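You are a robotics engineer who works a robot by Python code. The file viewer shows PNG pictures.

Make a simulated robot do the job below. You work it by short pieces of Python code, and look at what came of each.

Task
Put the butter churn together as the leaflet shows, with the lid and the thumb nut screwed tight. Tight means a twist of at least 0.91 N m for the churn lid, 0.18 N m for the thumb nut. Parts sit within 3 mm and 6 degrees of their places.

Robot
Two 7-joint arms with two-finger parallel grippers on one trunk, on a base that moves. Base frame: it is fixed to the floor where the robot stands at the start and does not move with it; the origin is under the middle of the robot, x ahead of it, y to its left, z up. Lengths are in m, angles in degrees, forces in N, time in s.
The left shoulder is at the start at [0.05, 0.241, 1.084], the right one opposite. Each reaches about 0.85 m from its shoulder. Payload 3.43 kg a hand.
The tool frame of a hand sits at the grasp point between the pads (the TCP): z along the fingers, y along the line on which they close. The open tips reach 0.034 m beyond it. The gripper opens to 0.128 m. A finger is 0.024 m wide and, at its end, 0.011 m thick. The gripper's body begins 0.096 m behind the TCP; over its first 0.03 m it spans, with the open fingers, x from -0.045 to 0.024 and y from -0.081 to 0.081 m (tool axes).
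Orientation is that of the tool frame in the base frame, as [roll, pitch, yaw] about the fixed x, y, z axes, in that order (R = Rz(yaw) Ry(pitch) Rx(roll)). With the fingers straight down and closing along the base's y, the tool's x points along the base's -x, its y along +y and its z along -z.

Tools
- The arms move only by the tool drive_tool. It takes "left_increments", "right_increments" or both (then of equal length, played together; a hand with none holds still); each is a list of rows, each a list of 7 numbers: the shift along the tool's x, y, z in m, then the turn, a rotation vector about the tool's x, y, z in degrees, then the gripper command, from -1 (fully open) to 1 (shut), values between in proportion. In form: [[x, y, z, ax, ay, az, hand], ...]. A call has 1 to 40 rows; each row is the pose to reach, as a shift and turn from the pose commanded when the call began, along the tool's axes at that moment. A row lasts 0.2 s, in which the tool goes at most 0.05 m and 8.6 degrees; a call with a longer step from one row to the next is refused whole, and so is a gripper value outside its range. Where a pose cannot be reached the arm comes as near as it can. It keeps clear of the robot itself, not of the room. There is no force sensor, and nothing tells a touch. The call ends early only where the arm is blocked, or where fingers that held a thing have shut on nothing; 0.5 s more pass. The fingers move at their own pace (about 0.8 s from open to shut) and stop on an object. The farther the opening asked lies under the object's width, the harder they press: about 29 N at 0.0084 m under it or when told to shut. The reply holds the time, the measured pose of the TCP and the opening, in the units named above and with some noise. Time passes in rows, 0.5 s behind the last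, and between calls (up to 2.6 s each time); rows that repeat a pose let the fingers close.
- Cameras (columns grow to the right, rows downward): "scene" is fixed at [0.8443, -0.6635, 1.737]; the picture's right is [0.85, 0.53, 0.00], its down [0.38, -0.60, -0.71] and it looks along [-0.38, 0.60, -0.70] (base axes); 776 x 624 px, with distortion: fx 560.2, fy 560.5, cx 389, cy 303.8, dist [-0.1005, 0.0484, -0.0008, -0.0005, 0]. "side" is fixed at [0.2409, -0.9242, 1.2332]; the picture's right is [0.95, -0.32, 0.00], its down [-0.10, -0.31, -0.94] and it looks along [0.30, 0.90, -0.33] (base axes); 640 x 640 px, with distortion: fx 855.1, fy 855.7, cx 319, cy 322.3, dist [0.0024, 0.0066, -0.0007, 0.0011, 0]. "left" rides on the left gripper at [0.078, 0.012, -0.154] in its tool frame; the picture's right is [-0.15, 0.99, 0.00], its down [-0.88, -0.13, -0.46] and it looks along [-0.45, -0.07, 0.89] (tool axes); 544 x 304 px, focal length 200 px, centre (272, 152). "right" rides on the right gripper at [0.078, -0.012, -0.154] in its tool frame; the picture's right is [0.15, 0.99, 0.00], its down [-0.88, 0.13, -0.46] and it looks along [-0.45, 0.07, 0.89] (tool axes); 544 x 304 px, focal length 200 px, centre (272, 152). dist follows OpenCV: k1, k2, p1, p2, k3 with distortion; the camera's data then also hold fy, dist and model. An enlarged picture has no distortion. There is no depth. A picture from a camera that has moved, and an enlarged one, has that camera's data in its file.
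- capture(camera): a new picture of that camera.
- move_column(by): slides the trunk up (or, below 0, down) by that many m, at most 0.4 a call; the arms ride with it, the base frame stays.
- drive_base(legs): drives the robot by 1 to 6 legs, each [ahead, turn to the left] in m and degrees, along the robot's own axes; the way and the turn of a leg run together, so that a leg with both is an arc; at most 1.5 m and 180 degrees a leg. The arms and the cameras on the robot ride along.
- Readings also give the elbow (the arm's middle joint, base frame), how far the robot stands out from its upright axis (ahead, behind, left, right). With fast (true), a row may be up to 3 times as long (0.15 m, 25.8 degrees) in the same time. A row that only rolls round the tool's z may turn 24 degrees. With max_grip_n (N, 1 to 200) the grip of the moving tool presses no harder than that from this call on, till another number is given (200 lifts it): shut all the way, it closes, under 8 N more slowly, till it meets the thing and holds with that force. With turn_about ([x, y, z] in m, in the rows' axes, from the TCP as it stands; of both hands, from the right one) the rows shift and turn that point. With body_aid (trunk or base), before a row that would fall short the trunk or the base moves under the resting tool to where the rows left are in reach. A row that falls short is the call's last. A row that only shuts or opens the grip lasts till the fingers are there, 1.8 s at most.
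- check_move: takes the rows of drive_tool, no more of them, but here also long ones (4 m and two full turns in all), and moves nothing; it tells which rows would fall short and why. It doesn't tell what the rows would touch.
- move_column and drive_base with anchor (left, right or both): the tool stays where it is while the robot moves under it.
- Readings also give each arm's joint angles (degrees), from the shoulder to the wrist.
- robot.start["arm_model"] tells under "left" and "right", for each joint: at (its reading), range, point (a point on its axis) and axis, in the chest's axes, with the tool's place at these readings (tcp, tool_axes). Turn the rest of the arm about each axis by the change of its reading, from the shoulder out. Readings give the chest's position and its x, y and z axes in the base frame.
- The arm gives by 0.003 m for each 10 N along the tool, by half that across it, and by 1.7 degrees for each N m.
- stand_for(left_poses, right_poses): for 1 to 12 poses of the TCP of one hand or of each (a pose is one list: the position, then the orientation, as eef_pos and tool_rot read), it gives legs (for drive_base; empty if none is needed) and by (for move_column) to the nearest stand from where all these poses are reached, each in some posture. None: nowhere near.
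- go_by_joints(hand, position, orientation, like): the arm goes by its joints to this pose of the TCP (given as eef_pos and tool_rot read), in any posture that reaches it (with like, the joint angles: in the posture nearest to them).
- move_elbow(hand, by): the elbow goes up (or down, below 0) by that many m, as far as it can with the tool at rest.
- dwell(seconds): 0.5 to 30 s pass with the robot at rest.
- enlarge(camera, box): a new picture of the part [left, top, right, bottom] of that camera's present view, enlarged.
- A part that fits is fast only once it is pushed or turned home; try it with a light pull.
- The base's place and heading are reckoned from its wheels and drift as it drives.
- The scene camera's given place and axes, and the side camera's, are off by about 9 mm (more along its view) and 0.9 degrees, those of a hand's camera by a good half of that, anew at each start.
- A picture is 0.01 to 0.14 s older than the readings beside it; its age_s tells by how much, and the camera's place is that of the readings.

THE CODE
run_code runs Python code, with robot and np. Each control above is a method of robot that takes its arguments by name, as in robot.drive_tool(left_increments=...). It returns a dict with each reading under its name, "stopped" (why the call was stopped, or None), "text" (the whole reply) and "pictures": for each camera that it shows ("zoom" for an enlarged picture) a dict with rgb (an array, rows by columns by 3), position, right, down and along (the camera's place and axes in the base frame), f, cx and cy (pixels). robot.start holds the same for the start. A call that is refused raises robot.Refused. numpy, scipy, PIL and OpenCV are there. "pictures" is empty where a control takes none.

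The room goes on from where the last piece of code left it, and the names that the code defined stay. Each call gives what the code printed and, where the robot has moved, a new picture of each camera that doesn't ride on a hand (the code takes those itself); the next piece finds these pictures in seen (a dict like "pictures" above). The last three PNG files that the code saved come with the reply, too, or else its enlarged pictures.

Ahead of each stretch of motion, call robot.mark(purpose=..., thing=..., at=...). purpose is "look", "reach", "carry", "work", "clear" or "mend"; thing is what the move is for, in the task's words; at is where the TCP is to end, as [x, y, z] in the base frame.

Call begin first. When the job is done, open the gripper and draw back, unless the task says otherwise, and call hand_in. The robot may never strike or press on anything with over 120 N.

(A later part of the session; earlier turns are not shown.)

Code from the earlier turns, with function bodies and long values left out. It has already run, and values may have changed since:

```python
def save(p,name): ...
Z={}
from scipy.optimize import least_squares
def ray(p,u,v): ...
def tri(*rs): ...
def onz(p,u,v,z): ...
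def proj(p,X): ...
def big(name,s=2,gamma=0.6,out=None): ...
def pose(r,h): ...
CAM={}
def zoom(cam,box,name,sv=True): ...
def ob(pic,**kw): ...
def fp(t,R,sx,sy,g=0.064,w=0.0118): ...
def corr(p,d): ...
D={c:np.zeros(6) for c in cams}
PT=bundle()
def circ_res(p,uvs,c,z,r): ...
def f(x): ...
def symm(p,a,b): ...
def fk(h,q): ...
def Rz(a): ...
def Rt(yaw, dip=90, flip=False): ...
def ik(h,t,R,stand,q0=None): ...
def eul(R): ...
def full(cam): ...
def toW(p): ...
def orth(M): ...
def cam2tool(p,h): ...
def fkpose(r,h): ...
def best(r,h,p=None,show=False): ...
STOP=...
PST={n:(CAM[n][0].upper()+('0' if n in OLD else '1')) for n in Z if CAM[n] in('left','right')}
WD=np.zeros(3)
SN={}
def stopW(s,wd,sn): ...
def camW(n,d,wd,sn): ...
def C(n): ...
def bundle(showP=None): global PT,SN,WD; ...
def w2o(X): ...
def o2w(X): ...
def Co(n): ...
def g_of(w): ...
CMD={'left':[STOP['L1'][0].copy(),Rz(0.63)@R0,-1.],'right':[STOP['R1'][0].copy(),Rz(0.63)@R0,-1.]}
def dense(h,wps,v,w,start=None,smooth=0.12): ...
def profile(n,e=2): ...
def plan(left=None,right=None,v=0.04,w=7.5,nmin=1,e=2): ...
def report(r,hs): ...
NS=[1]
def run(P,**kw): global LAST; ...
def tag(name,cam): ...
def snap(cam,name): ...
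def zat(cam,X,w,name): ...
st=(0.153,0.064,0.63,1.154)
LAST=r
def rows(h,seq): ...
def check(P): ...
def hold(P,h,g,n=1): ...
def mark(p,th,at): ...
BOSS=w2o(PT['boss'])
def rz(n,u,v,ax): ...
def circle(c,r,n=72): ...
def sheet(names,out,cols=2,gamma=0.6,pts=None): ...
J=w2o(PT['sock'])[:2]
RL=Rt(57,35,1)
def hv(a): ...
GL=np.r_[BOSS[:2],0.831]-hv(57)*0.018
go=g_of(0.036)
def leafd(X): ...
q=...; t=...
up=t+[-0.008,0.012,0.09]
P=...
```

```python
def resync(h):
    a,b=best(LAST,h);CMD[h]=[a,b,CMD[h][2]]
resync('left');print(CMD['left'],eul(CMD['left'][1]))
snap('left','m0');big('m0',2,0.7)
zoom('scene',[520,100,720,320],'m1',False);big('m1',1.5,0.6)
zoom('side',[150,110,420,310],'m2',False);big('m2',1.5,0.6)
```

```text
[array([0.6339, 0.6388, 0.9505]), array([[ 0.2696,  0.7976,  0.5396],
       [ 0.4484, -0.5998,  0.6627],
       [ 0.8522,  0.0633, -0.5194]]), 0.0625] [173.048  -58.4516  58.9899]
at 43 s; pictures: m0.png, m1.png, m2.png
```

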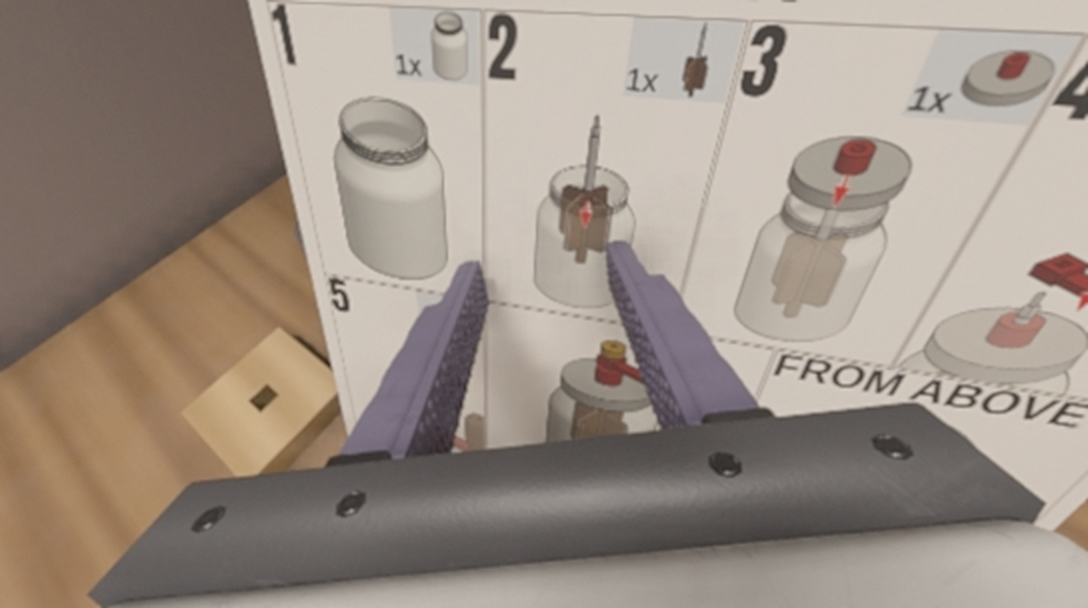

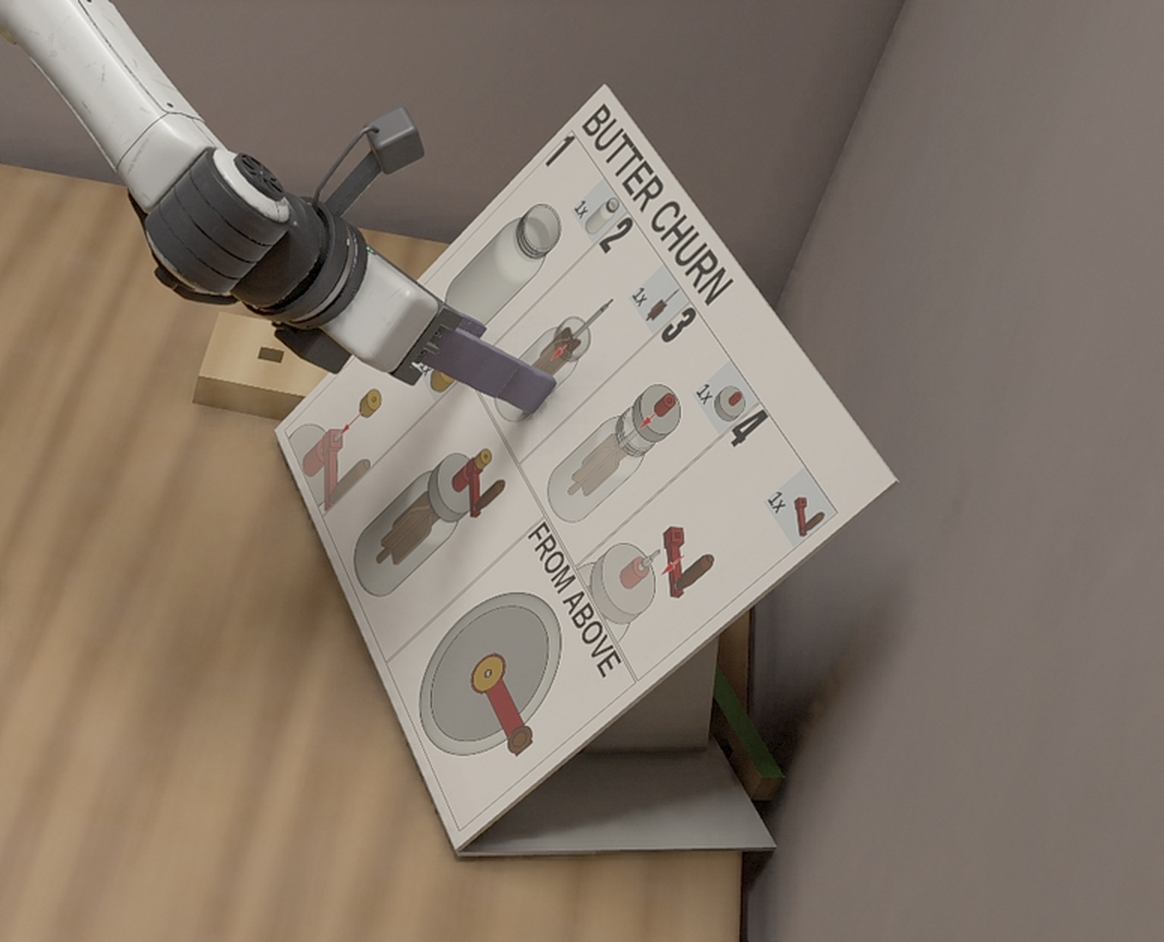

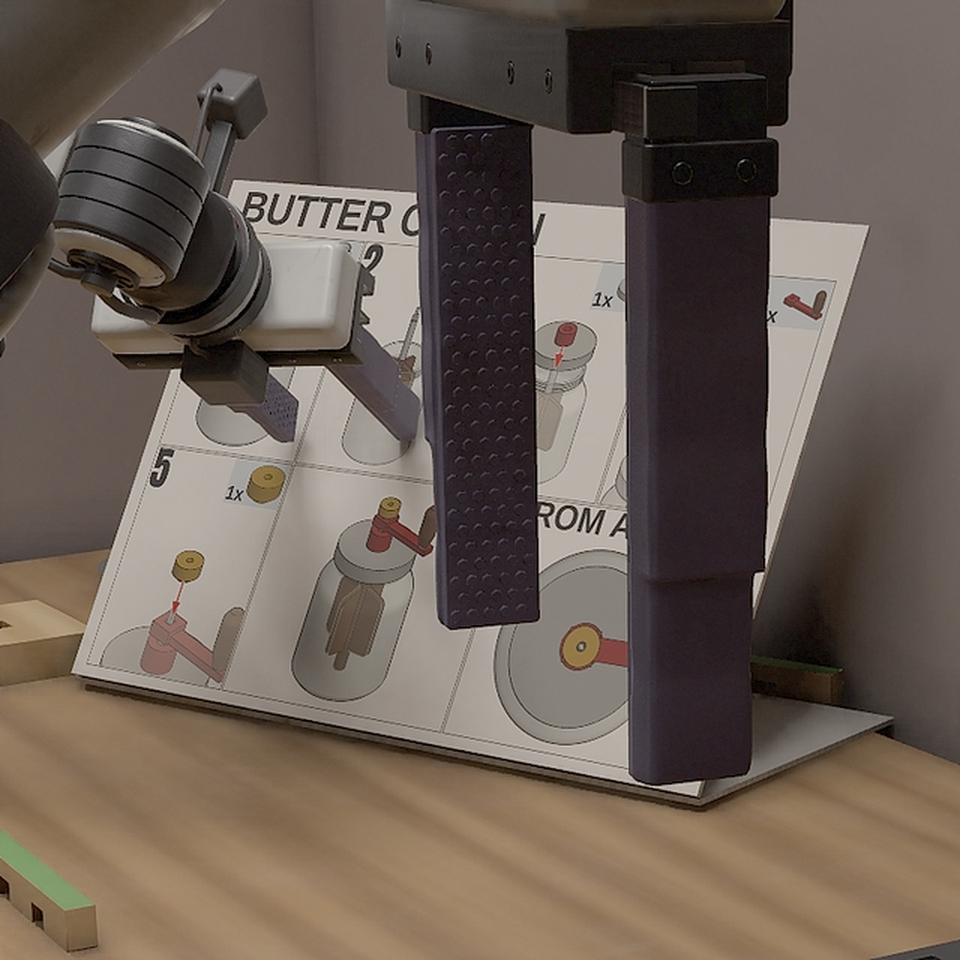

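```python
def _m():
    p=Co('m1');s=Co('m2')
    for k,a,b in [('LTL',(601,85),(234,180)),('LTR',(896,479),(867,223)),('LBL',(275,431),(72,673)),('LBR',(457,848),(698,795))]:
        X,e=tri(ray(p,a[0]/1.5,a[1]/1.5),ray(s,b[0]/1.5,b[1]/1.5));print(k,X,e,'was',w2o(PT[k]),X-w2o(PT[k]))
    print('foot',tri(ray(p,775/1.5,847/1.5),ray(s,893/1.5,716/1.5)),w2o(PT['foot']))
    print('bar end',tri(ray(p,784/1.5,777/1.5),ray(s,844/1.5,670/1.5)),onz(p,762/1.5,779/1.5,0.7995),onz(p,718/1.5,668/1.5,0.7995))
    print('prop',onz(p,708/1.5,749/1.5,0.783),onz(p,580/1.5,750/1.5,0.783))
    print('table back edge',onz(p,741/1.5,860/1.5,0.78),onz(p,750/1.5,612/1.5,0.78))
    print('block',onz(p,198/1.5,377/1.5,0.803))
    p=Co('leafR_scene')
    for n,uvs in [('D',[(509,244),(538,247),(465,526),(498,532)]),('E',[(574,158),(573,170),(282,90)]),('F',[(380,169),(379,184),(312,159)])]:
        print(n,[onz(p,*uv,0.7995)[:2] for uv in uvs])
    p=Co('lz1')
    for n,uvs in [('F',[(365,204),(381,200)]),('E',[(436,260),(451,256)])]: print(n,[onz(p,*uv,0.7995)[:2] for uv in uvs])
    print('tip',tri(ray(Co('e2'),451,133),ray(Co('e3'),1315-776,287)))
_m()
big('b0',3,0.7)
```

```text
LTL [0.6306 0.8188 1.0456] [0.0007, 0.0007] was [0.5665 0.5983 1.0442] [0.0642 0.2205 0.0014]
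LTR [0.8753 0.4824 1.046 ] [0.0001, 0.0001] was [0.7903 0.2448 1.0442] [0.085  0.2376 0.0018]
LBL [0.5062 0.7328 0.7884] [0.0002, 0.0002] was [0.44   0.5184 0.7846] [0.0661 0.2144 0.0038]
LBR [0.7507 0.393  0.7891] [0.0007, 0.0007] was [0.6643 0.1644 0.7846] [0.0864 0.2286 0.0045]
foot (array([0.9053, 0.5037, 0.783 ]), [0.0001, 0.0001]) [0.8263 0.2674 0.7822]
bar end (array([0.8947, 0.5467, 0.799 ]), [0.0008, 0.0008]) [0.8837 0.538  0.7995] [0.8356 0.6269 0.7995]
prop [0.8501 0.5688 0.783 ] [0.7848 0.5249 0.783 ]
table back edge [0.8914 0.4855 0.78  ] [0.8384 0.723  0.78  ]
block [0.4403 0.7442 0.803 ]
D [array([0.7807, 0.7049]), array([0.7931, 0.7102]), array([0.8189, 0.4927]), array([0.8321, 0.4968])]
E [array([0.789 , 0.7927]), array([0.7912, 0.7823]), array([0.6487, 0.7692])]
F [array([0.7106, 0.7302]), array([0.7138, 0.7177]), array([0.6797, 0.7197])]
F [array([0.5066, 0.6551]), array([0.5045, 0.6684])]
E [array([0.5795, 0.7437]), array([0.5769, 0.7565])]
tip (array([ 0.7047, -0.1946,  1.0075]), [0.0, 0.0])
at 43 s; pictures: b0.png
```

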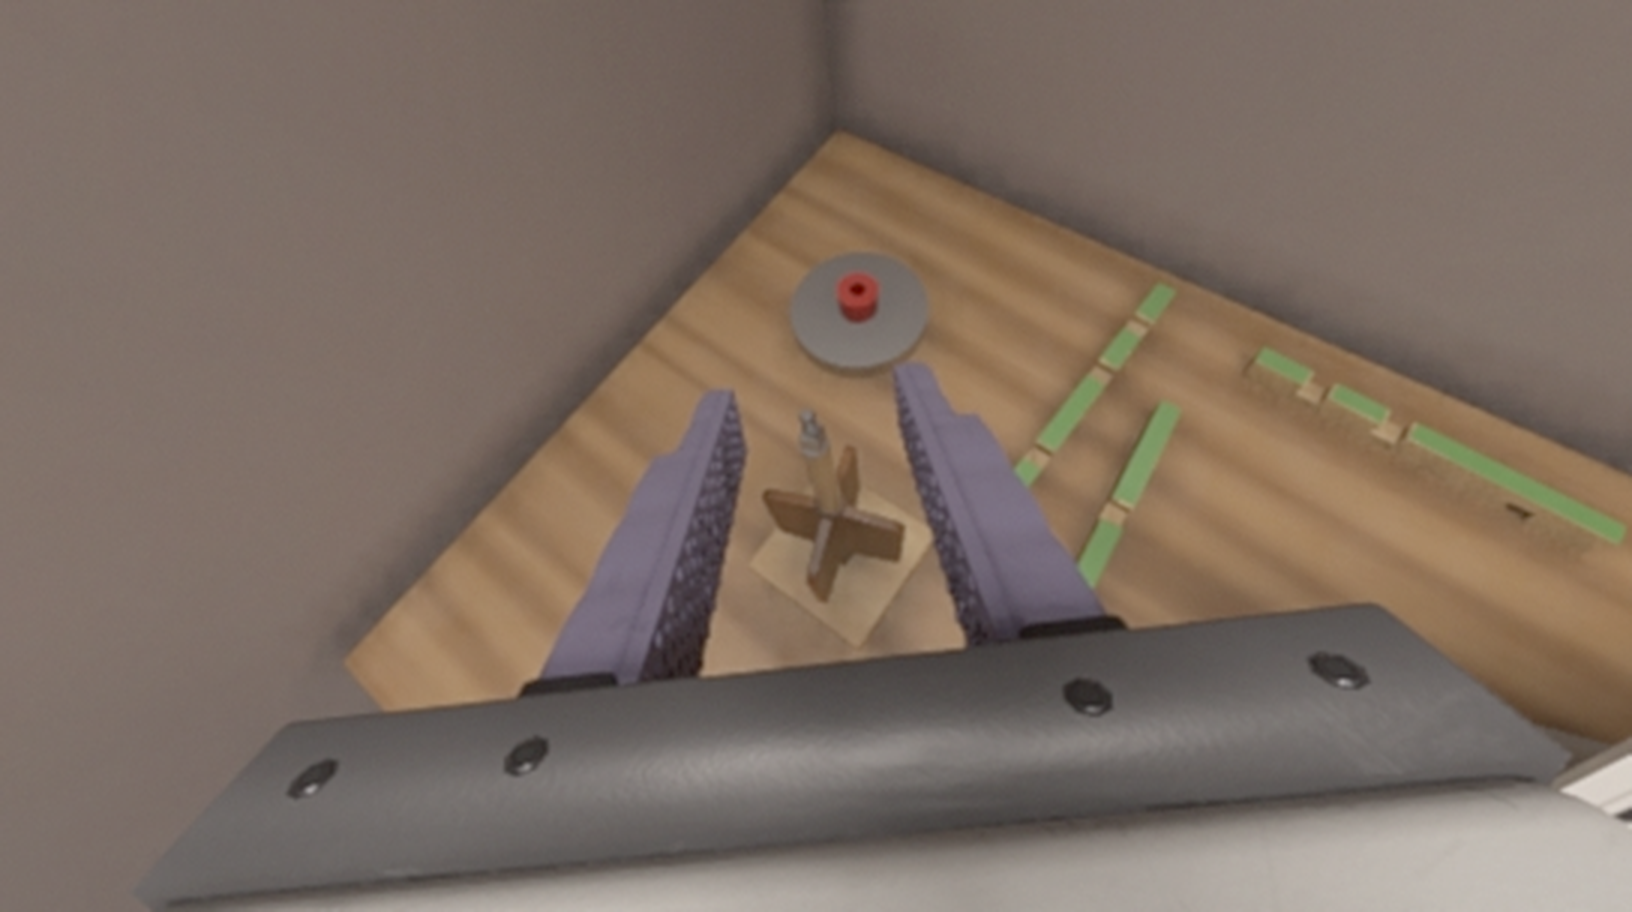

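```python
def go(P,tol=0.006,**kw):
    for h,s in P.items():
        assert np.linalg.norm(best(LAST,h)[0]-CMD[h][0])<0.012,'tracked pose is off'
        print(h,'from',CMD[h][0],'to',s[-1][0],'length',round(sum(np.linalg.norm(a[0]-b[0]) for a,b in zip([CMD[h]]+s[:-1],s)),3))
    assert check(P),'not in reach'
    r=run(P,**kw)
    bad=[h for h in P if np.linalg.norm(best(r,h)[0]-CMD[h][0])>tol]
    if r['stopped'] or bad:
        print(r['text']);raise RuntimeError('move ended off its goal')
    return r
def _b():
    t0,R,g=CMD['left']
    e=t0-hv(38)*0.045+[0,0,0.02]
    mark('mend','leaflet',e)
    go(plan(left=[(e,R,g)],v=0.012))
    zoom('scene',[520,100,720,320],'m3',False);big('m3',1.5,0.6)
    snap('left','m4');big('m4',2,0.7)
    zoom('scene',[190,200,440,500],'m5',False);big('m5',1,0.6)
_b()
```

```text
left from [0.6339 0.6388 0.9505] to [0.5984 0.6111 0.9705] length 0.049
6 rows: every row is in reach
t 45.1 stopped None chest [0.1528, 0.0626, 1.1529]
left at [0.5987 0.6134 0.9676] err mm [ 0.3  2.3 -2.9] rot err [0.13 1.25 0.44] open 0.0591 q [108.6, 87.9, -121.6, 124.6, -155.7, 82.9, 101.7] elbow [0.2305, 0.6172, 1.1525]
at 45 s; pictures: scene, side, m3.png, m4.png, m5.png
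```

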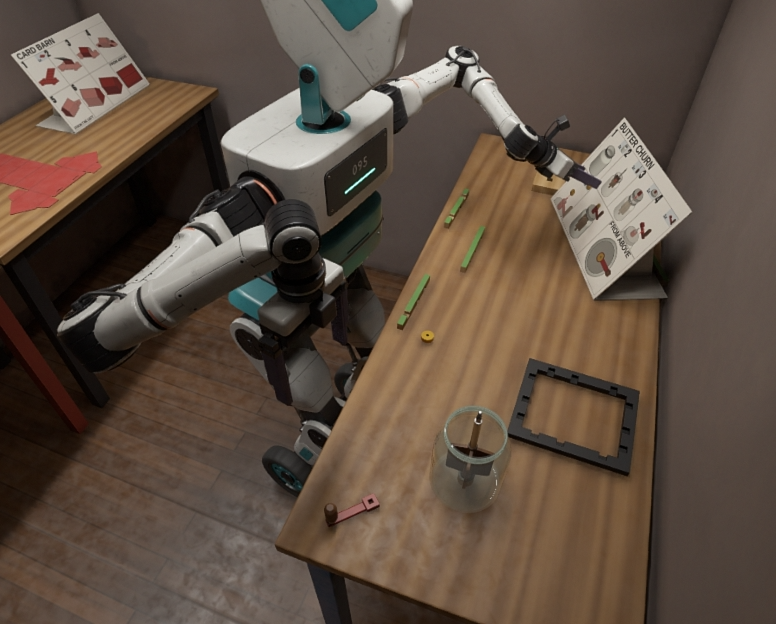

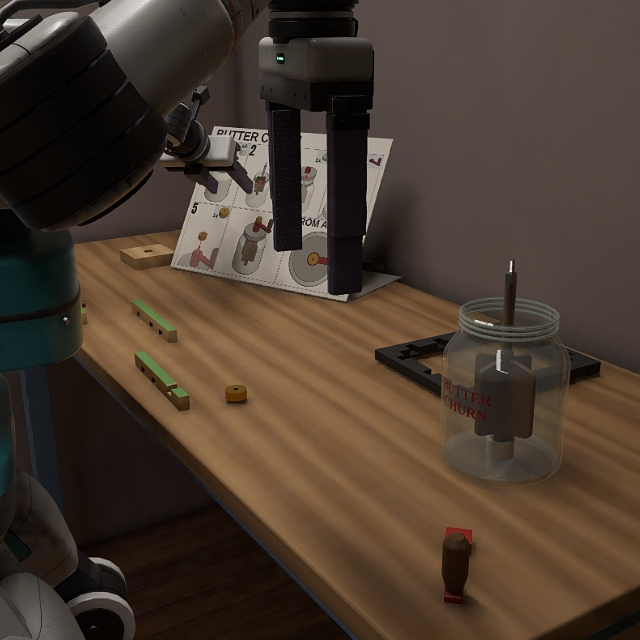

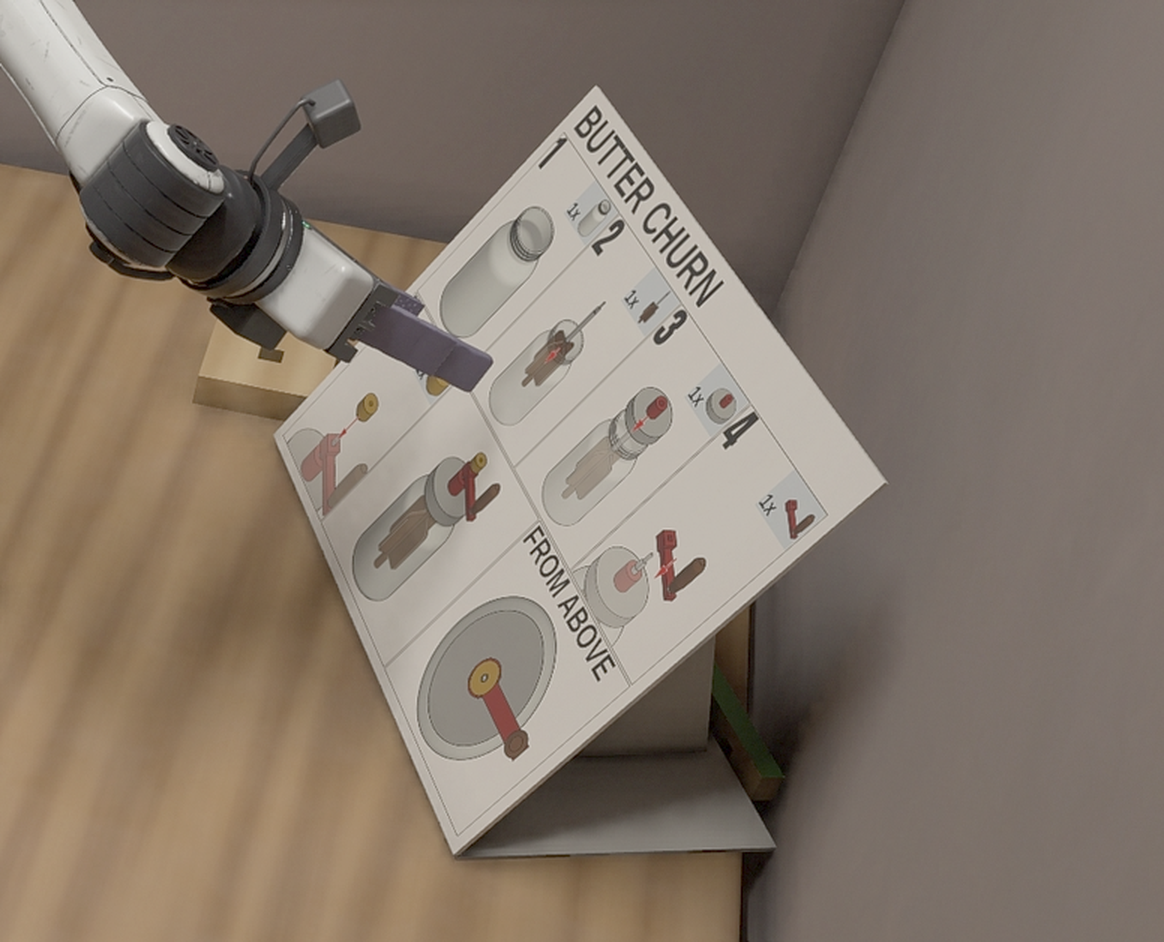

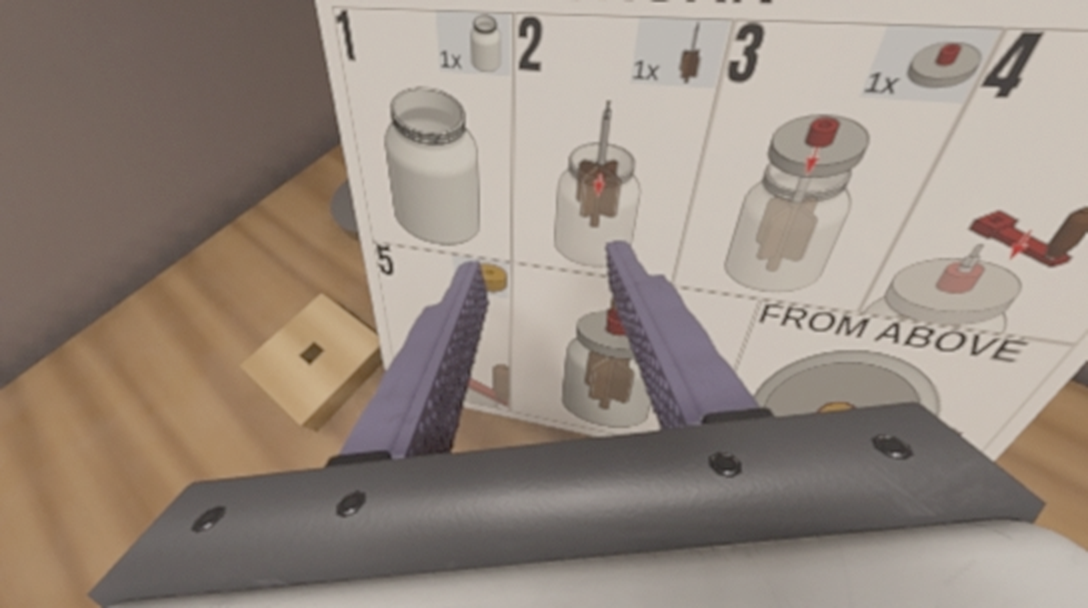

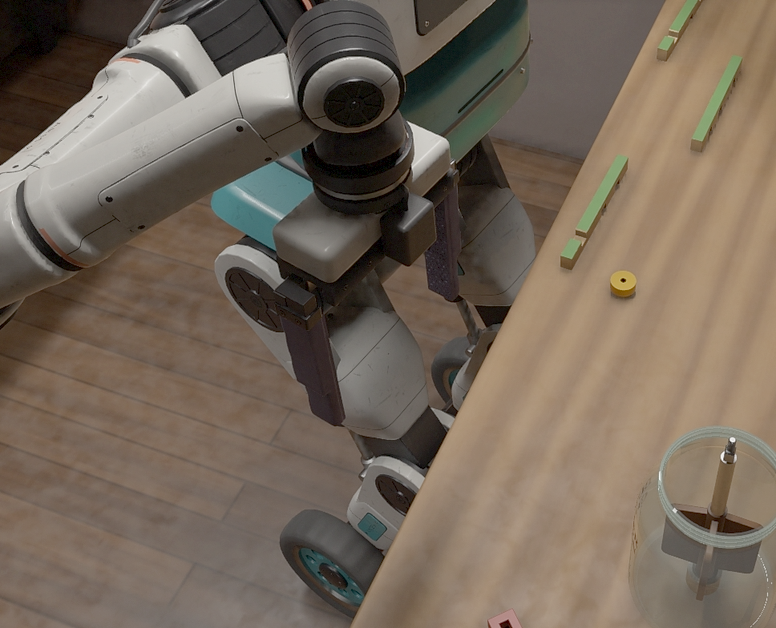

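```python
resync('left')
def _c():
    global LF
    o1,d1=ray(C('body_scene'),203,313);o2,d2=ray(C('m5'),256,298)
    B=Rz(-0.6);print('hip',tri((o1,d1),(B@(o2-[0.152,0.064,0.07]),B@d2)))
    o1,d1=ray(C('body_scene'),303,568);o2,d2=ray(C('m5'),331,573);print('wheel',tri((o1,d1),(B@(o2-[0.152,0.064,0.0]),B@d2)))
    p=Co('m3')
    LF={'TL':onz(p,594/1.5,86/1.5,1.0442),'TR':onz(p,884/1.5,481/1.5,1.0442),'BL':onz(p,273/1.5,437/1.5,0.7846),'BR':onz(p,453/1.5,855/1.5,0.7846)}
    print(LF)
    u=LF['BR']-LF['BL']+LF['TR']-LF['TL'];print('heading now',np.degrees(np.arctan2(u[1],u[0])))
    u=PT['LBR']-PT['LBL']+PT['LTR']-PT['LTL'];print('heading was',np.degrees(np.arctan2(u[1],u[0])))
    v=LF['TL']-LF['BL'];print('tilt',np.degrees(np.arccos(v[2]/np.linalg.norm(v))))
_c()
LO={k:w2o(PT['L'+k]) for k in LF}
def leafframe(L):
    u=L['BR']-L['BL']+L['TR']-L['TL'];u[2]=0;u/=np.linalg.norm(u);n=np.array([-u[1],u[0],0])
    v=n*0.5+np.array([0,0,0.866]);o=(L['BL']+L['TL'])/2-v*0.15
    return o,u,v
def leafgrasp(L,hgt=0.19,depth=0.03,sl=15):
    o,u,v=leafframe(L);a=np.radians(sl)
    z=u*np.cos(a)-v*np.sin(a);x=v*np.cos(a)+u*np.sin(a);y=np.cross(z,x)
    return o+v*hgt+u*depth-y*0.002,np.stack([x,y,z],1)
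def _d():
    for stM in [(0.093,0.32,-20,1.154),(0.11,0.25,-15,1.154)]:
        print(stM)
        t,R=leafgrasp(LF);t2,R2=leafgrasp(LO);q=[125,70,-96,125,-100,80,70]
        for a,b in [(t-R[:,2]*0.08,R),(t,R),(t2,R2),(t2-R[:,2]*0.08,R2)]:
            q,e,el=ik('left',a,b,stM,q);w=a-b[:,2]*0.236;print(a,q,e,el,'wrist',w,'wall gap',0.935-(-0.2247*w[0]+0.9744*w[1]),0.935-(-0.2247*el[0]+0.9744*el[1]))
_d()
```

```text
hip (array([ 0.0428, -0.2615,  0.7962]), [0.014, 0.014])
wheel (array([ 0.0296, -0.2529,  0.2416]), [0.0032, 0.0032])
{'TL': array([0.6262, 0.8194, 1.0442]), 'TR': array([0.8706, 0.4805, 1.0442]), 'BL': array([0.5062, 0.7309, 0.7846]), 'BR': array([0.7496, 0.392 , 0.7846])}
heading now -54.26087689799514
heading was -57.63483747903517
tilt 29.875335863833545
(0.093, 0.32, -20, 1.154)
[0.5646 0.8322 0.966 ] [ 165.  124. -110.   48.  -69.  115.  -57.] 0.0 [0.281 0.792 0.998] wrist [0.4563 1.0351 1.0189] wall gap 0.028915439879065308 0.2264159
[0.6014 0.7635 0.948 ] [ 169.  133. -118.   65.  -70.  105.  -50.] 0.0 [0.277 0.762 0.956] wrist [0.493  0.9663 1.0009] wall gap 0.10417788109331627 0.25474909999999995
[0.5377 0.5446 0.948 ] [ 141.  147. -132.  118.  -60.   67.  -40.] 0.0 [0.145 0.75  0.95 ] wrist [0.4415 0.7536 1.0009] wall gap 0.29993496378599915 0.2367815000000001
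[0.5009 0.6134 0.966 ] [ 130.  147. -119.  113.  -48.   76.  -47.] 0.0 [0.112 0.765 0.984] wrist [0.4047 0.8223 1.0189] wall gap 0.2246725225717482 0.2147504
(0.11, 0.25, -15, 1.154)
[0.5646 0.8322 0.966 ] [  6.  81. -32.  14.   0. 115. -84.] 14.0 [0.321 0.758 1.095] wrist [0.4563 1.0351 1.0189] wall gap 0.028915439879065308 0.2685335000000001
[0.6014 0.7635 0.948 ] [ -5.  89. -42.  40.  19.  98. -91.] 0.0 [0.314 0.766 1.135] wrist [0.493  0.9663 1.0009] wall gap 0.10417788109331627 0.2591654000000001
[0.5377 0.5446 0.948 ] [   2.  115.  -64.  108.   41.   65. -124.] 0.0 [0.301 0.748 1.267] wrist [0.4415 0.7536 1.0009] wall gap 0.29993496378599915 0.27378350000000007
[0.5009 0.6134 0.966 ] [   2.  119.  -75.  101.   40.   81. -125.] 0.0 [0.293 0.741 1.286] wrist [0.4047 0.8223 1.0189] wall gap 0.2246725225717482 0.27880669999999996
at 45 s; pictures: none, as the robot has not moved
```

```python
def wallL(X): return 0.935-(-0.2247*X[0]+0.9744*X[1])
def wallB(X): return 0.994-(0.9744*X[0]+0.2247*X[1])
def _d():
    for stM in [(0.153,0.064,0.6,1.154),(0.093,0.32,0,1.154),(0.076,0.39,-10,1.154)]:
      for sl,hg,dp in [(15,0.25,0.06),(30,0.255,0.06),(45,0.26,0.08),(45,0.28,0.2)]:
        print(stM,sl,hg,dp)
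        t,R=leafgrasp(LF,hg,dp,sl);t2,R2=leafgrasp(LO,hg,dp,sl);q=[125,70,-96,125,-100,80,70];v=leafframe(LF)[2];k=0.3-hg+0.045
        for a,b in [(t+v*k,R),(t,R),(t2,R2),(t2+v*k,R2)]:
            q,e,el=ik('left',a,b,stM,q);w=a-b[:,2]*0.236;print('  ',q,e,el,'wrist',w.round(3),np.round([wallL(w),wallL(el)],3))
_d()
```

```text
(0.153, 0.064, 0.6, 1.154) 15 0.25 0.06
   [  91.   66. -113.    7.    5.  105.  -69.] 135.3 [0.34  0.583 1.15 ] wrist [0.573 0.987 1.135] [0.102 0.443]
   [  77.   66. -112.    7.   13.  107.  -78.] 106.3 [0.333 0.584 1.115] wrist [0.535 0.96  1.053] [0.12  0.441]
   [  85.   88. -105.   67.   -4.   84.  -77.] 0.0 [0.228 0.615 1.146] wrist [0.483 0.744 1.053] [0.318 0.387]
   [  95.   80. -101.   52.   -9.   93.  -64.] 0.0 [0.27  0.608 1.156] wrist [0.521 0.772 1.135] [0.3   0.403]
(0.153, 0.064, 0.6, 1.154) 30 0.255 0.06
   [  99.   64. -109.    7.  -19.  108.  -72.] 150.4 [0.351 0.577 1.173] wrist [0.61  0.985 1.184] [0.113 0.452]
   [  87.   65. -108.    7.  -13.  109.  -79.] 117.0 [0.347 0.579 1.141] wrist [0.574 0.958 1.107] [0.13  0.449]
   [  94.   83. -105.   62.  -21.   91.  -67.] 0.0 [0.254 0.612 1.153] wrist [0.522 0.741 1.107] [0.33  0.396]
   [ 102.   72. -103.   41.  -22.  104.  -61.] 0.0 [0.312 0.595 1.174] wrist [0.558 0.767 1.184] [0.313 0.425]
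(0.153, 0.064, 0.6, 1.154) 45 0.26 0.08
   [ 104.   59. -103.    7.  -43.  110.  -75.] 155.5 [0.371 0.562 1.193] wrist [0.664 0.952 1.227] [0.156 0.471]
   [  94.   60. -103.    7.  -38.  111.  -81.] 118.8 [0.371 0.565 1.162] wrist [0.629 0.928 1.153] [0.173 0.468]
   [  98.   75. -102.   60.  -35.   97.  -59.] 0.0 [0.294 0.602 1.164] wrist [0.575 0.707 1.153] [0.376 0.414]
   [ 104.   62. -101.   34.  -36.  112.  -60.] 0.0 [0.358 0.571 1.191] wrist [0.61  0.732 1.227] [0.359 0.459]
(0.153, 0.064, 0.6, 1.154) 45 0.28 0.2
   [ 101.   50. -100.    7.  -38.  106.  -68.] 128.8 [0.41  0.533 1.191] wrist [0.734 0.855 1.227] [0.267 0.508]
   [  94.   50. -100.    7.  -36.  107.  -72.] 99.7 [0.411 0.534 1.167] wrist [0.707 0.836 1.17 ] [0.279 0.507]
   [ 98.  64. -99.  63. -34.  87. -49.] 0.0 [0.349 0.578 1.172] wrist [0.648 0.611 1.17 ] [0.485 0.45 ]
   [102.  56. -98.  45. -34.  98. -49.] 0.0 [0.386 0.552 1.192] wrist [0.674 0.63  1.227] [0.473 0.484]
(0.093, 0.32, 0, 1.154) 15 0.25 0.06
   [ 77.  54. -49.  23. -44.  98. -56.] 0.0 [0.337 0.802 1.123] wrist [0.573 0.987 1.135] [0.102 0.229]
   [ 51.  66. -46.  51. -29.  82. -61.] 0.0 [0.261 0.838 1.077] wrist [0.535 0.96  1.053] [0.12  0.177]
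   [ 39.  76. -50. 106. -25.  39. -54.] 0.0 [0.208 0.859 1.094] wrist [0.483 0.744 1.053] [0.318 0.145]
   [ 54.  73. -49.  97. -32.  49. -38.] 0.0 [0.234 0.854 1.104] wrist [0.521 0.772 1.135] [0.3   0.155]
(0.093, 0.32, 0, 1.154) 30 0.255 0.06
   [ 91.  46. -60.   8. -56. 108. -60.] 16.2 [0.372 0.77  1.17 ] wrist [0.61  0.985 1.184] [0.113 0.268]
   [ 83.  43. -59.   2. -55. 110. -70.] 18.2 [0.38  0.761 1.135] wrist [0.574 0.958 1.107] [0.13  0.279]
   [ 63.  73. -66. 100. -40.  53. -36.] 0.0 [0.242 0.852 1.112] wrist [0.522 0.741 1.107] [0.33  0.159]
   [ 74.  68. -64.  89. -42.  65. -29.] 0.0 [0.273 0.842 1.127] wrist [0.558 0.767 1.184] [0.313 0.176]
(0.093, 0.32, 0, 1.154) 45 0.26 0.08
   [ 97.  41. -77.   8. -55. 110. -60.] 35.7 [0.388 0.748 1.191] wrist [0.664 0.952 1.227] [0.156 0.293]
   [ 90.  38. -76.   2. -54. 111. -68.] 1.5 [0.399 0.736 1.157] wrist [0.629 0.928 1.153] [0.173 0.307]
   [ 81.  63. -78.  91. -48.  67. -25.] 0.0 [0.301 0.828 1.133] wrist [0.575 0.707 1.153] [0.376 0.196]
   [ 90.  57. -76.  77. -47.  79. -24.] 0.0 [0.328 0.811 1.158] wrist [0.61  0.732 1.227] [0.359 0.218]
(0.093, 0.32, 0, 1.154) 45 0.28 0.2
   [ 96.  30. -75.   8. -54. 101. -53.] 41.8 [0.418 0.7   1.19 ] wrist [0.734 0.855 1.227] [0.267 0.347]
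   [ 91.  30. -75.   7. -53. 100. -57.] 13.2 [0.422 0.698 1.163] wrist [0.707 0.836 1.17 ] [0.279 0.35 ]
   [ 84.  42. -77.  75. -54.  66. -19.] 0.0 [0.386 0.754 1.133] wrist [0.648 0.611 1.17 ] [0.485 0.287]
   [ 90.  38. -75.  63. -52.  75. -21.] 0.0 [0.4   0.735 1.16 ] wrist [0.674 0.63  1.227] [0.473 0.309]
(0.076, 0.39, -10, 1.154) 15 0.25 0.06
   [ 86.  82. -89.  60. -12.  73. -58.] 0.0 [0.284 0.907 1.15 ] wrist [0.573 0.987 1.135] [0.102 0.115]
   [ 77.  88. -96.  74.  -1.  64. -73.] 0.0 [0.252 0.918 1.145] wrist [0.535 0.96  1.053] [0.12  0.097]
   [ 77.  87. -96. 117.  -3.  24. -72.] 0.0 [0.254 0.917 1.144] wrist [0.483 0.744 1.053] [0.318 0.099]
   [ 87.  87. -91. 109. -20.  34. -45.] 0.0 [0.258 0.916 1.152] wrist [0.521 0.772 1.135] [0.3 0.1]
(0.076, 0.39, -10, 1.154) 30 0.255 0.06
   [ 85.  72. -73.  47. -35.  90. -48.] 0.0 [0.329 0.884 1.149] wrist [0.61  0.985 1.184] [0.113 0.148]
   [ 73.  82. -79.  67. -25.  75. -56.] 0.0 [0.279 0.908 1.14 ] wrist [0.574 0.958 1.107] [0.13  0.113]
   [ 74.  83. -81. 111. -38.  39. -33.] 0.0 [0.275 0.91  1.141] wrist [0.522 0.741 1.107] [0.33 0.11]
   [ 83.  80. -76. 101. -40.  53. -24.] 0.0 [0.292 0.903 1.15 ] wrist [0.558 0.767 1.184] [0.313 0.121]
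(0.076, 0.39, -10, 1.154) 45 0.26 0.08
   [ 93.  56. -68.  27. -58. 107. -48.] 0.0 [0.395 0.829 1.171] wrist [0.664 0.952 1.227] [0.156 0.216]
   [ 77.  71. -70.  57. -46.  89. -45.] 0.0 [0.333 0.881 1.134] wrist [0.629 0.928 1.153] [0.173 0.151]
   [ 76.  71. -73. 101. -53.  59. -15.] 0.0 [0.331 0.881 1.13 ] wrist [0.575 0.707 1.153] [0.376 0.151]
   [ 85.  67. -70.  89. -51.  72. -14.] 0.0 [0.353 0.867 1.148] wrist [0.61  0.732 1.227] [0.359 0.17 ]
(0.076, 0.39, -10, 1.154) 45 0.28 0.2
   [ 96.  36. -65.   8. -65. 103. -50.] 5.5 [0.452 0.738 1.191] wrist [0.734 0.855 1.227] [0.267 0.317]
   [ 91.  33. -64.   2. -64. 103. -56.] 22.3 [0.46  0.721 1.169] wrist [0.707 0.836 1.17 ] [0.279 0.336]
   [ 76.  48. -65.  84. -65.  64.  -7.] 0.0 [0.419 0.795 1.108] wrist [0.648 0.611 1.17 ] [0.485 0.255]
   [ 83.  45. -64.  74. -63.  73.  -9.] 0.0 [0.431 0.781 1.134] wrist [0.674 0.63  1.227] [0.473 0.271]
at 45 s; pictures: none, as the robot has not moved
```

```python
def after_base(r):
    global LAST,st
    LAST=r;NS[0]+=1
    for h in CMD: resync(h)
    c=r['chest position'];st=(c[0],c[1],r['robot x, y, heading'][2],c[2]);print(r['text'])
def _e():
    e=np.array([0.58,0.36,1.16]);mark('mend','leaflet',e)
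    go(plan(left=[([0.56,0.53,1.06],Rt(33,31,1),None),(e,Rt(0,30,1),None)]))
    after_base(robot.drive_base(legs=[[-0.1,-50],[-0.23,0],[0,70.4],[0.183,0],[0,-29]]))
_e()
```

```text
left from [0.5987 0.6134 0.9676] to [0.58 0.36 1.16] length 0.331
11 rows: left hand would fall short: row 5, 6, 7, 8, 9, 10, 11 (row 5: joint 4 at its end (1 is at the shoulder); short by 0.024 m and 4.0 degrees; the last pose is in reach with the trunk moved by -0.05 m; with body_aid the robot looks for a place from which the rows are in reach)
Traceback (most recent call last):
  File "code41", line 11, in <module>
    _e()
    ~~^^
  File "code41", line 9, in _e
    go(plan(left=[([0.56,0.53,1.06],Rt(33,31,1),None),(e,Rt(0,30,1),None)]))
    ~~^^^^^^^^^^^^^^^^^^^^^^^^^^^^^^^^^^^^^^^^^^^^^^^^^^^^^^^^^^^^^^^^^^^^^^
  File "code38", line 6, in go
    assert check(P),'not in reach'
           ~~~~~^^^
AssertionError: not in reach
at 45 s; pictures: scene, side
```

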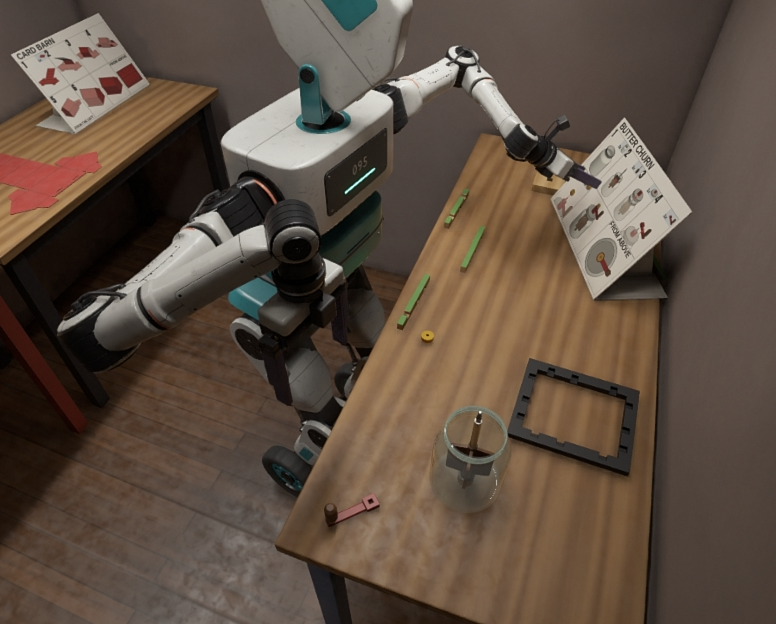

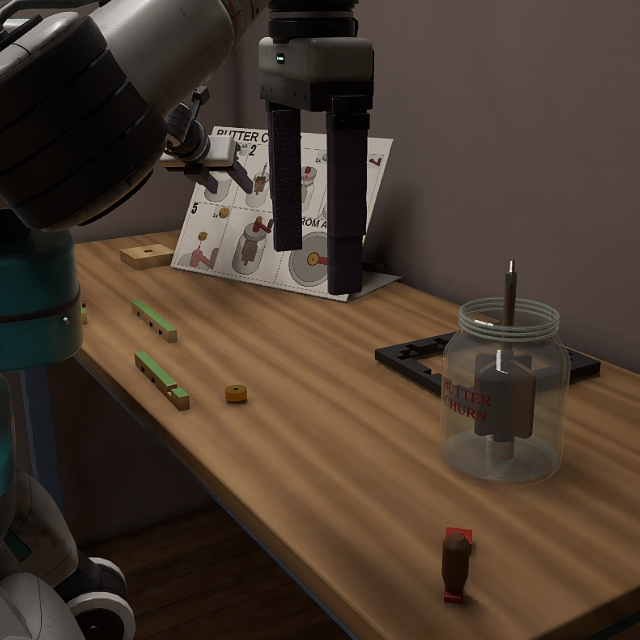

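```python
def _e():
    e=np.array([0.66,0.33,1.16]);mark('mend','leaflet',e)
    go(plan(left=[([0.615,0.53,1.06],Rt(25,30,1),None),(e,Rt(-15,28,1),None)]))
    after_base(robot.drive_base(legs=[[-0.1,-50],[-0.23,0],[0,70.4],[0.183,0],[0,-29]]))
_e()
```

```text
left from [0.5987 0.6134 0.9676] to [0.66 0.33 1.16] length 0.355
12 rows: every row is in reach
t 48.0 stopped None chest [0.1537, 0.0647, 1.1555]
left at [0.6596 0.3307 1.1603] err mm [-0.4  0.7  0.3] rot err [-0.2   0.24  0.07] open 0.0591 q [123.9, 78.0, -100.4, 130.1, -111.2, 55.1, 47.4] elbow [0.2653, 0.6062, 1.1994]
time_s: 57.7
left_eef_pos: [0.6233, 0.5362, 1.1611]
left_tool_rot: [179.6, -62.3, -23.0]
left_opening: 0.0591
left_joint angles: [123.3, 78.5, -99.9, 130.1, -111.4, 54.6, 46.8]
left_elbow: [0.2729, 0.864, 1.1967]
right_eef_pos: [0.3376, -0.0496, 1.0806]
right_tool_rot: [179.9, 0.1, 171.9]
right_opening: 0.1279
right_joint angles: [120.5, 81.7, -87.8, 124.0, -66.8, 113.6, -132.2]
right_elbow: [0.1177, -0.2107, 1.1881]
trunk travel left (down, up): [-0.326, 0.075]
robot x, y, heading: [0.083, 0.3441, -7.6]
stands out: [0.554, 0.28, 0.605, 0.607]
chest position: [0.0845, 0.3443, 1.1543]
chest axes: [[0.9912, -0.1325, 0.0], [0.1325, 0.9912, -0.0003], [0.0001, 0.0003, 1.0]]
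at 58 s; pictures: scene, side
```

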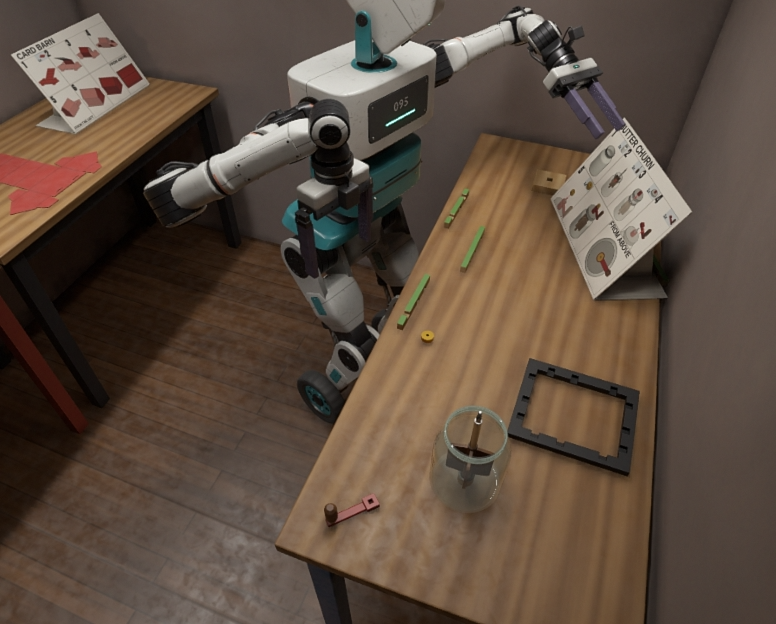

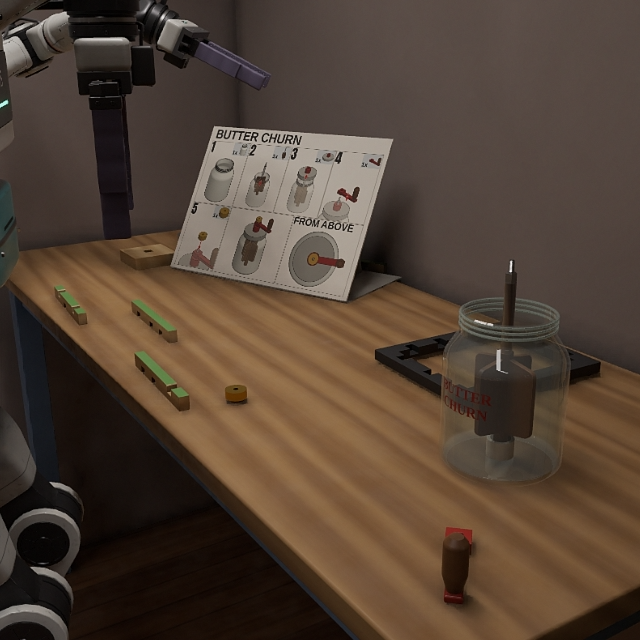

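```python
CW={}
def freeze():
    for n in list(Z):
        if n not in CW and n!='_t' and CAM[n] in('left','right') and n in PST: CW[n]=camW(n,D,WD,SN)
freeze()
def C(n): return CW[n] if n in CW else camW(n,D,WD,SN)
def tag(name,cam):
    CAM[name]=cam;CW.pop(name,None)
    if cam in('left','right'):
        k=cam[0].upper()+str(NS[0]);PST[name]=k
        if k not in STOP: STOP[k]=best(LAST,cam)
LFw={k:o2w(v) for k,v in LF.items()};LOw={k:o2w(v) for k,v in LO.items()};BOSSw=o2w(BOSS)
BARw={k:[o2w([*a,0.7995]) for a in v] for k,v in {'D':[(0.8255,0.495),(0.787,0.7075)],'E':[(0.578,0.750),(0.790,0.7875)],'F':[(0.5055,0.662),(0.712,0.724)]}.items()}
snap('left','n0');snap('right','n1')
print(zat('right',PT['nut'],80,'n2'),zat('right',PT['Hc'],80,'n3'),zat('right',PT['B4'],80,'n4'),zat('left',LFw['TR'],80,'n5'),zat('left',PT['F1'],80,'n6'),zat('left',LFw['BR'],80,'n7'))
sheet(['n0','n1','n2','n3','n4','n5','n6','n7'],'s1')
```

```text
[273.5 150.9] [268.7 150.8] [294.4 152.7] [274.4 149.7] [269.6 151.1] [273.6 150.2]
at 58 s; pictures: s1.png
```

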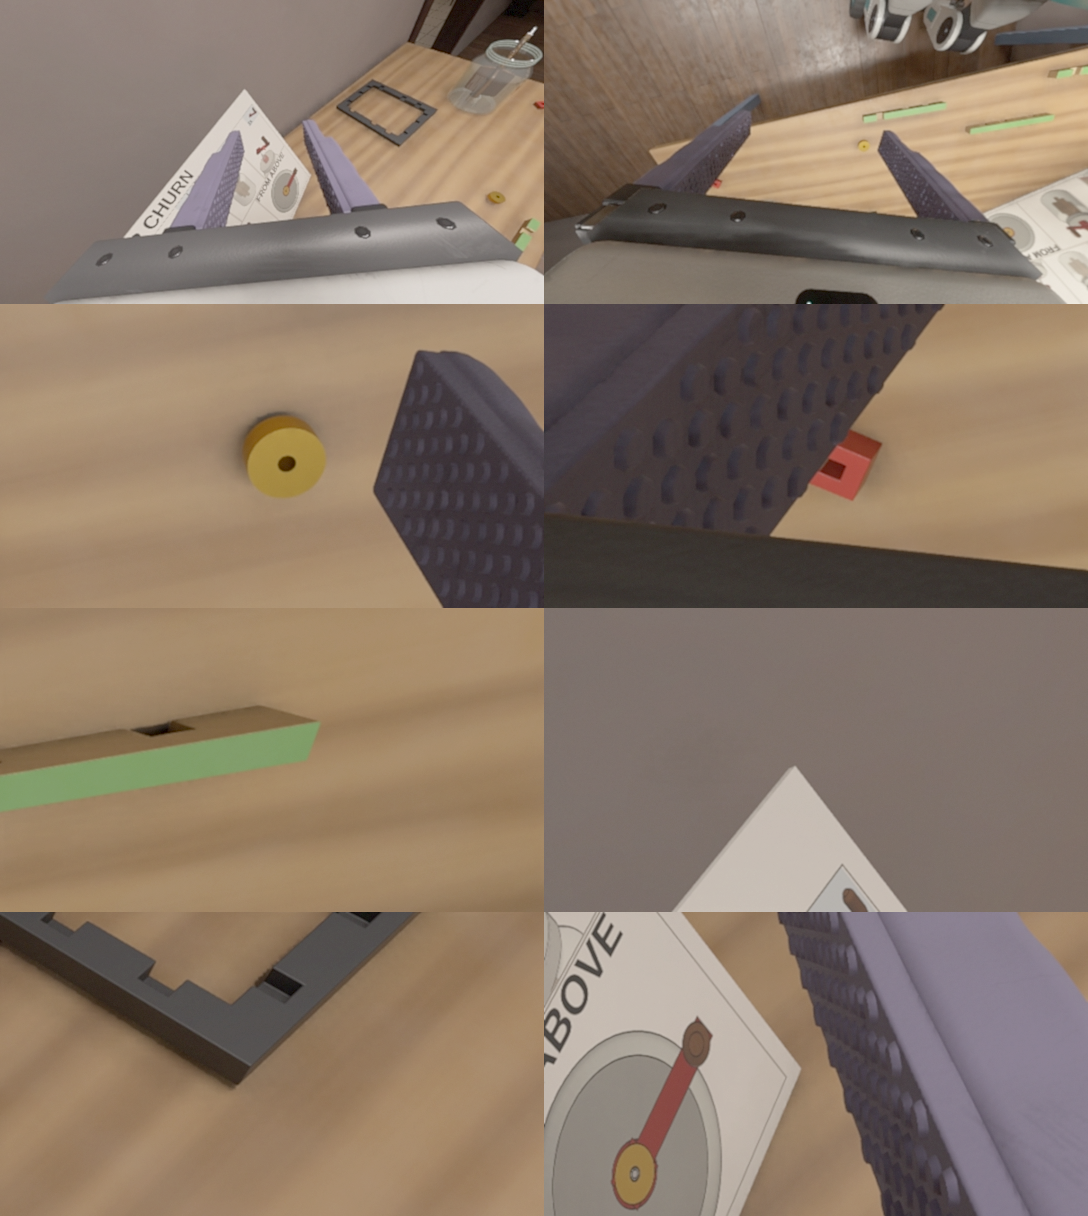

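```python
def fitdrift(L):
    global WD
    s=least_squares(lambda w:np.concatenate([proj(camW(n,D,w,SN),X)[0]-uv for n,X,uv in L]),WD,x_scale=0.01)
    WD=s.x;print('drift',WD,np.degrees(WD[2]),s.fun.round(1))
fitdrift([('n2',PT['nut'],(287,463.5-304)),('n3',PT['H1'],(871-544,463-304)),('n3',PT['H2'],(853-544,500-304)),('n4',PT['B3'],(320,721-608)),('n4',PT['B4'],(307,760-608)),('n5',LFw['TR'],(795-544,766-608)),('n6',PT['F1'],(249,1066-912)),('n7',LFw['BR'],(801-544,1070-912))])
LF={k:w2o(v) for k,v in LFw.items()};LO={k:w2o(v) for k,v in LOw.items()}
def armscan(P,h='left',k=2):
    q=LAST[h+'_joint angles']
    for t,R,g in P[h][::-1][::k][::-1]:
        q,e,el=ik(h,t,R,st,q);w=t-R[:,2]*0.236;print(t.round(3),q,e,'elbow',el,'wall gaps',np.round([wallL(o2w(w)),wallL(o2w(el))],3))
def _f():
    t,R=leafgrasp(LF,0.25,0.06,15);v=leafframe(LF)[2]
    e=t+v*0.11
    P=plan(left=[(e,R,g_of(0.045))],v=0.035);armscan(P)
    mark('mend','leaflet',t);go(P)
    snap('left','n0');big('n0',2,0.7);zat('scene',e-[0,0,0.03],130,'n1');big('n1',1,0.7)
_f()
```

```text
drift [-0.0044 -0.0005 -0.0092] -0.527160601514336 [-0.9  0.9 -0.6 -2.7 -1.1  2.   0.5  1.5  0.4  0.4 -2.2  2.9  1.9 -0.8
  0.6 -0.9]
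[0.632 0.574 1.151] [ 122.   86. -101.  125.  -99.   46.   30.] 0.0 elbow [0.241 0.878 1.171] wall gaps [0.38  0.137]
[0.647 0.637 1.135] [ 121.   93. -105.  110.  -67.   42.   -6.] 0.0 elbow [0.213 0.884 1.152] wall gaps [0.294 0.125]
[0.662 0.7   1.119] [ 119.   91. -109.   90.  -37.   51.  -37.] 0.0 elbow [0.22  0.883 1.154] wall gaps [0.212 0.127]
[0.677 0.763 1.103] [ 108.   82. -110.   62.  -14.   71.  -57.] 0.0 elbow [0.266 0.871 1.167] wall gaps [0.136 0.15 ]
[0.684 0.795 1.095] [ 100.   73. -109.   41.   -4.   86.  -62.] 0.0 elbow [0.312 0.851 1.166] wall gaps [0.099 0.18 ]
left from [0.6235 0.5366 1.1602] to [0.6842 0.795  1.0953] length 0.273
10 rows: every row is in reach
t 60.3 stopped None chest [0.0836, 0.3448, 1.157]
left at [0.6844 0.7933 1.0964] err mm [ 0.2 -1.7  1.2] rot err [-0.12 -0.    0.13] open 0.0462 q [102.1, 73.1, -113.0, 41.7, -1.6, 85.2, -63.0] elbow [0.3082, 0.8515, 1.1704]
at 60 s; pictures: scene, side, n0.png, n1.png
```

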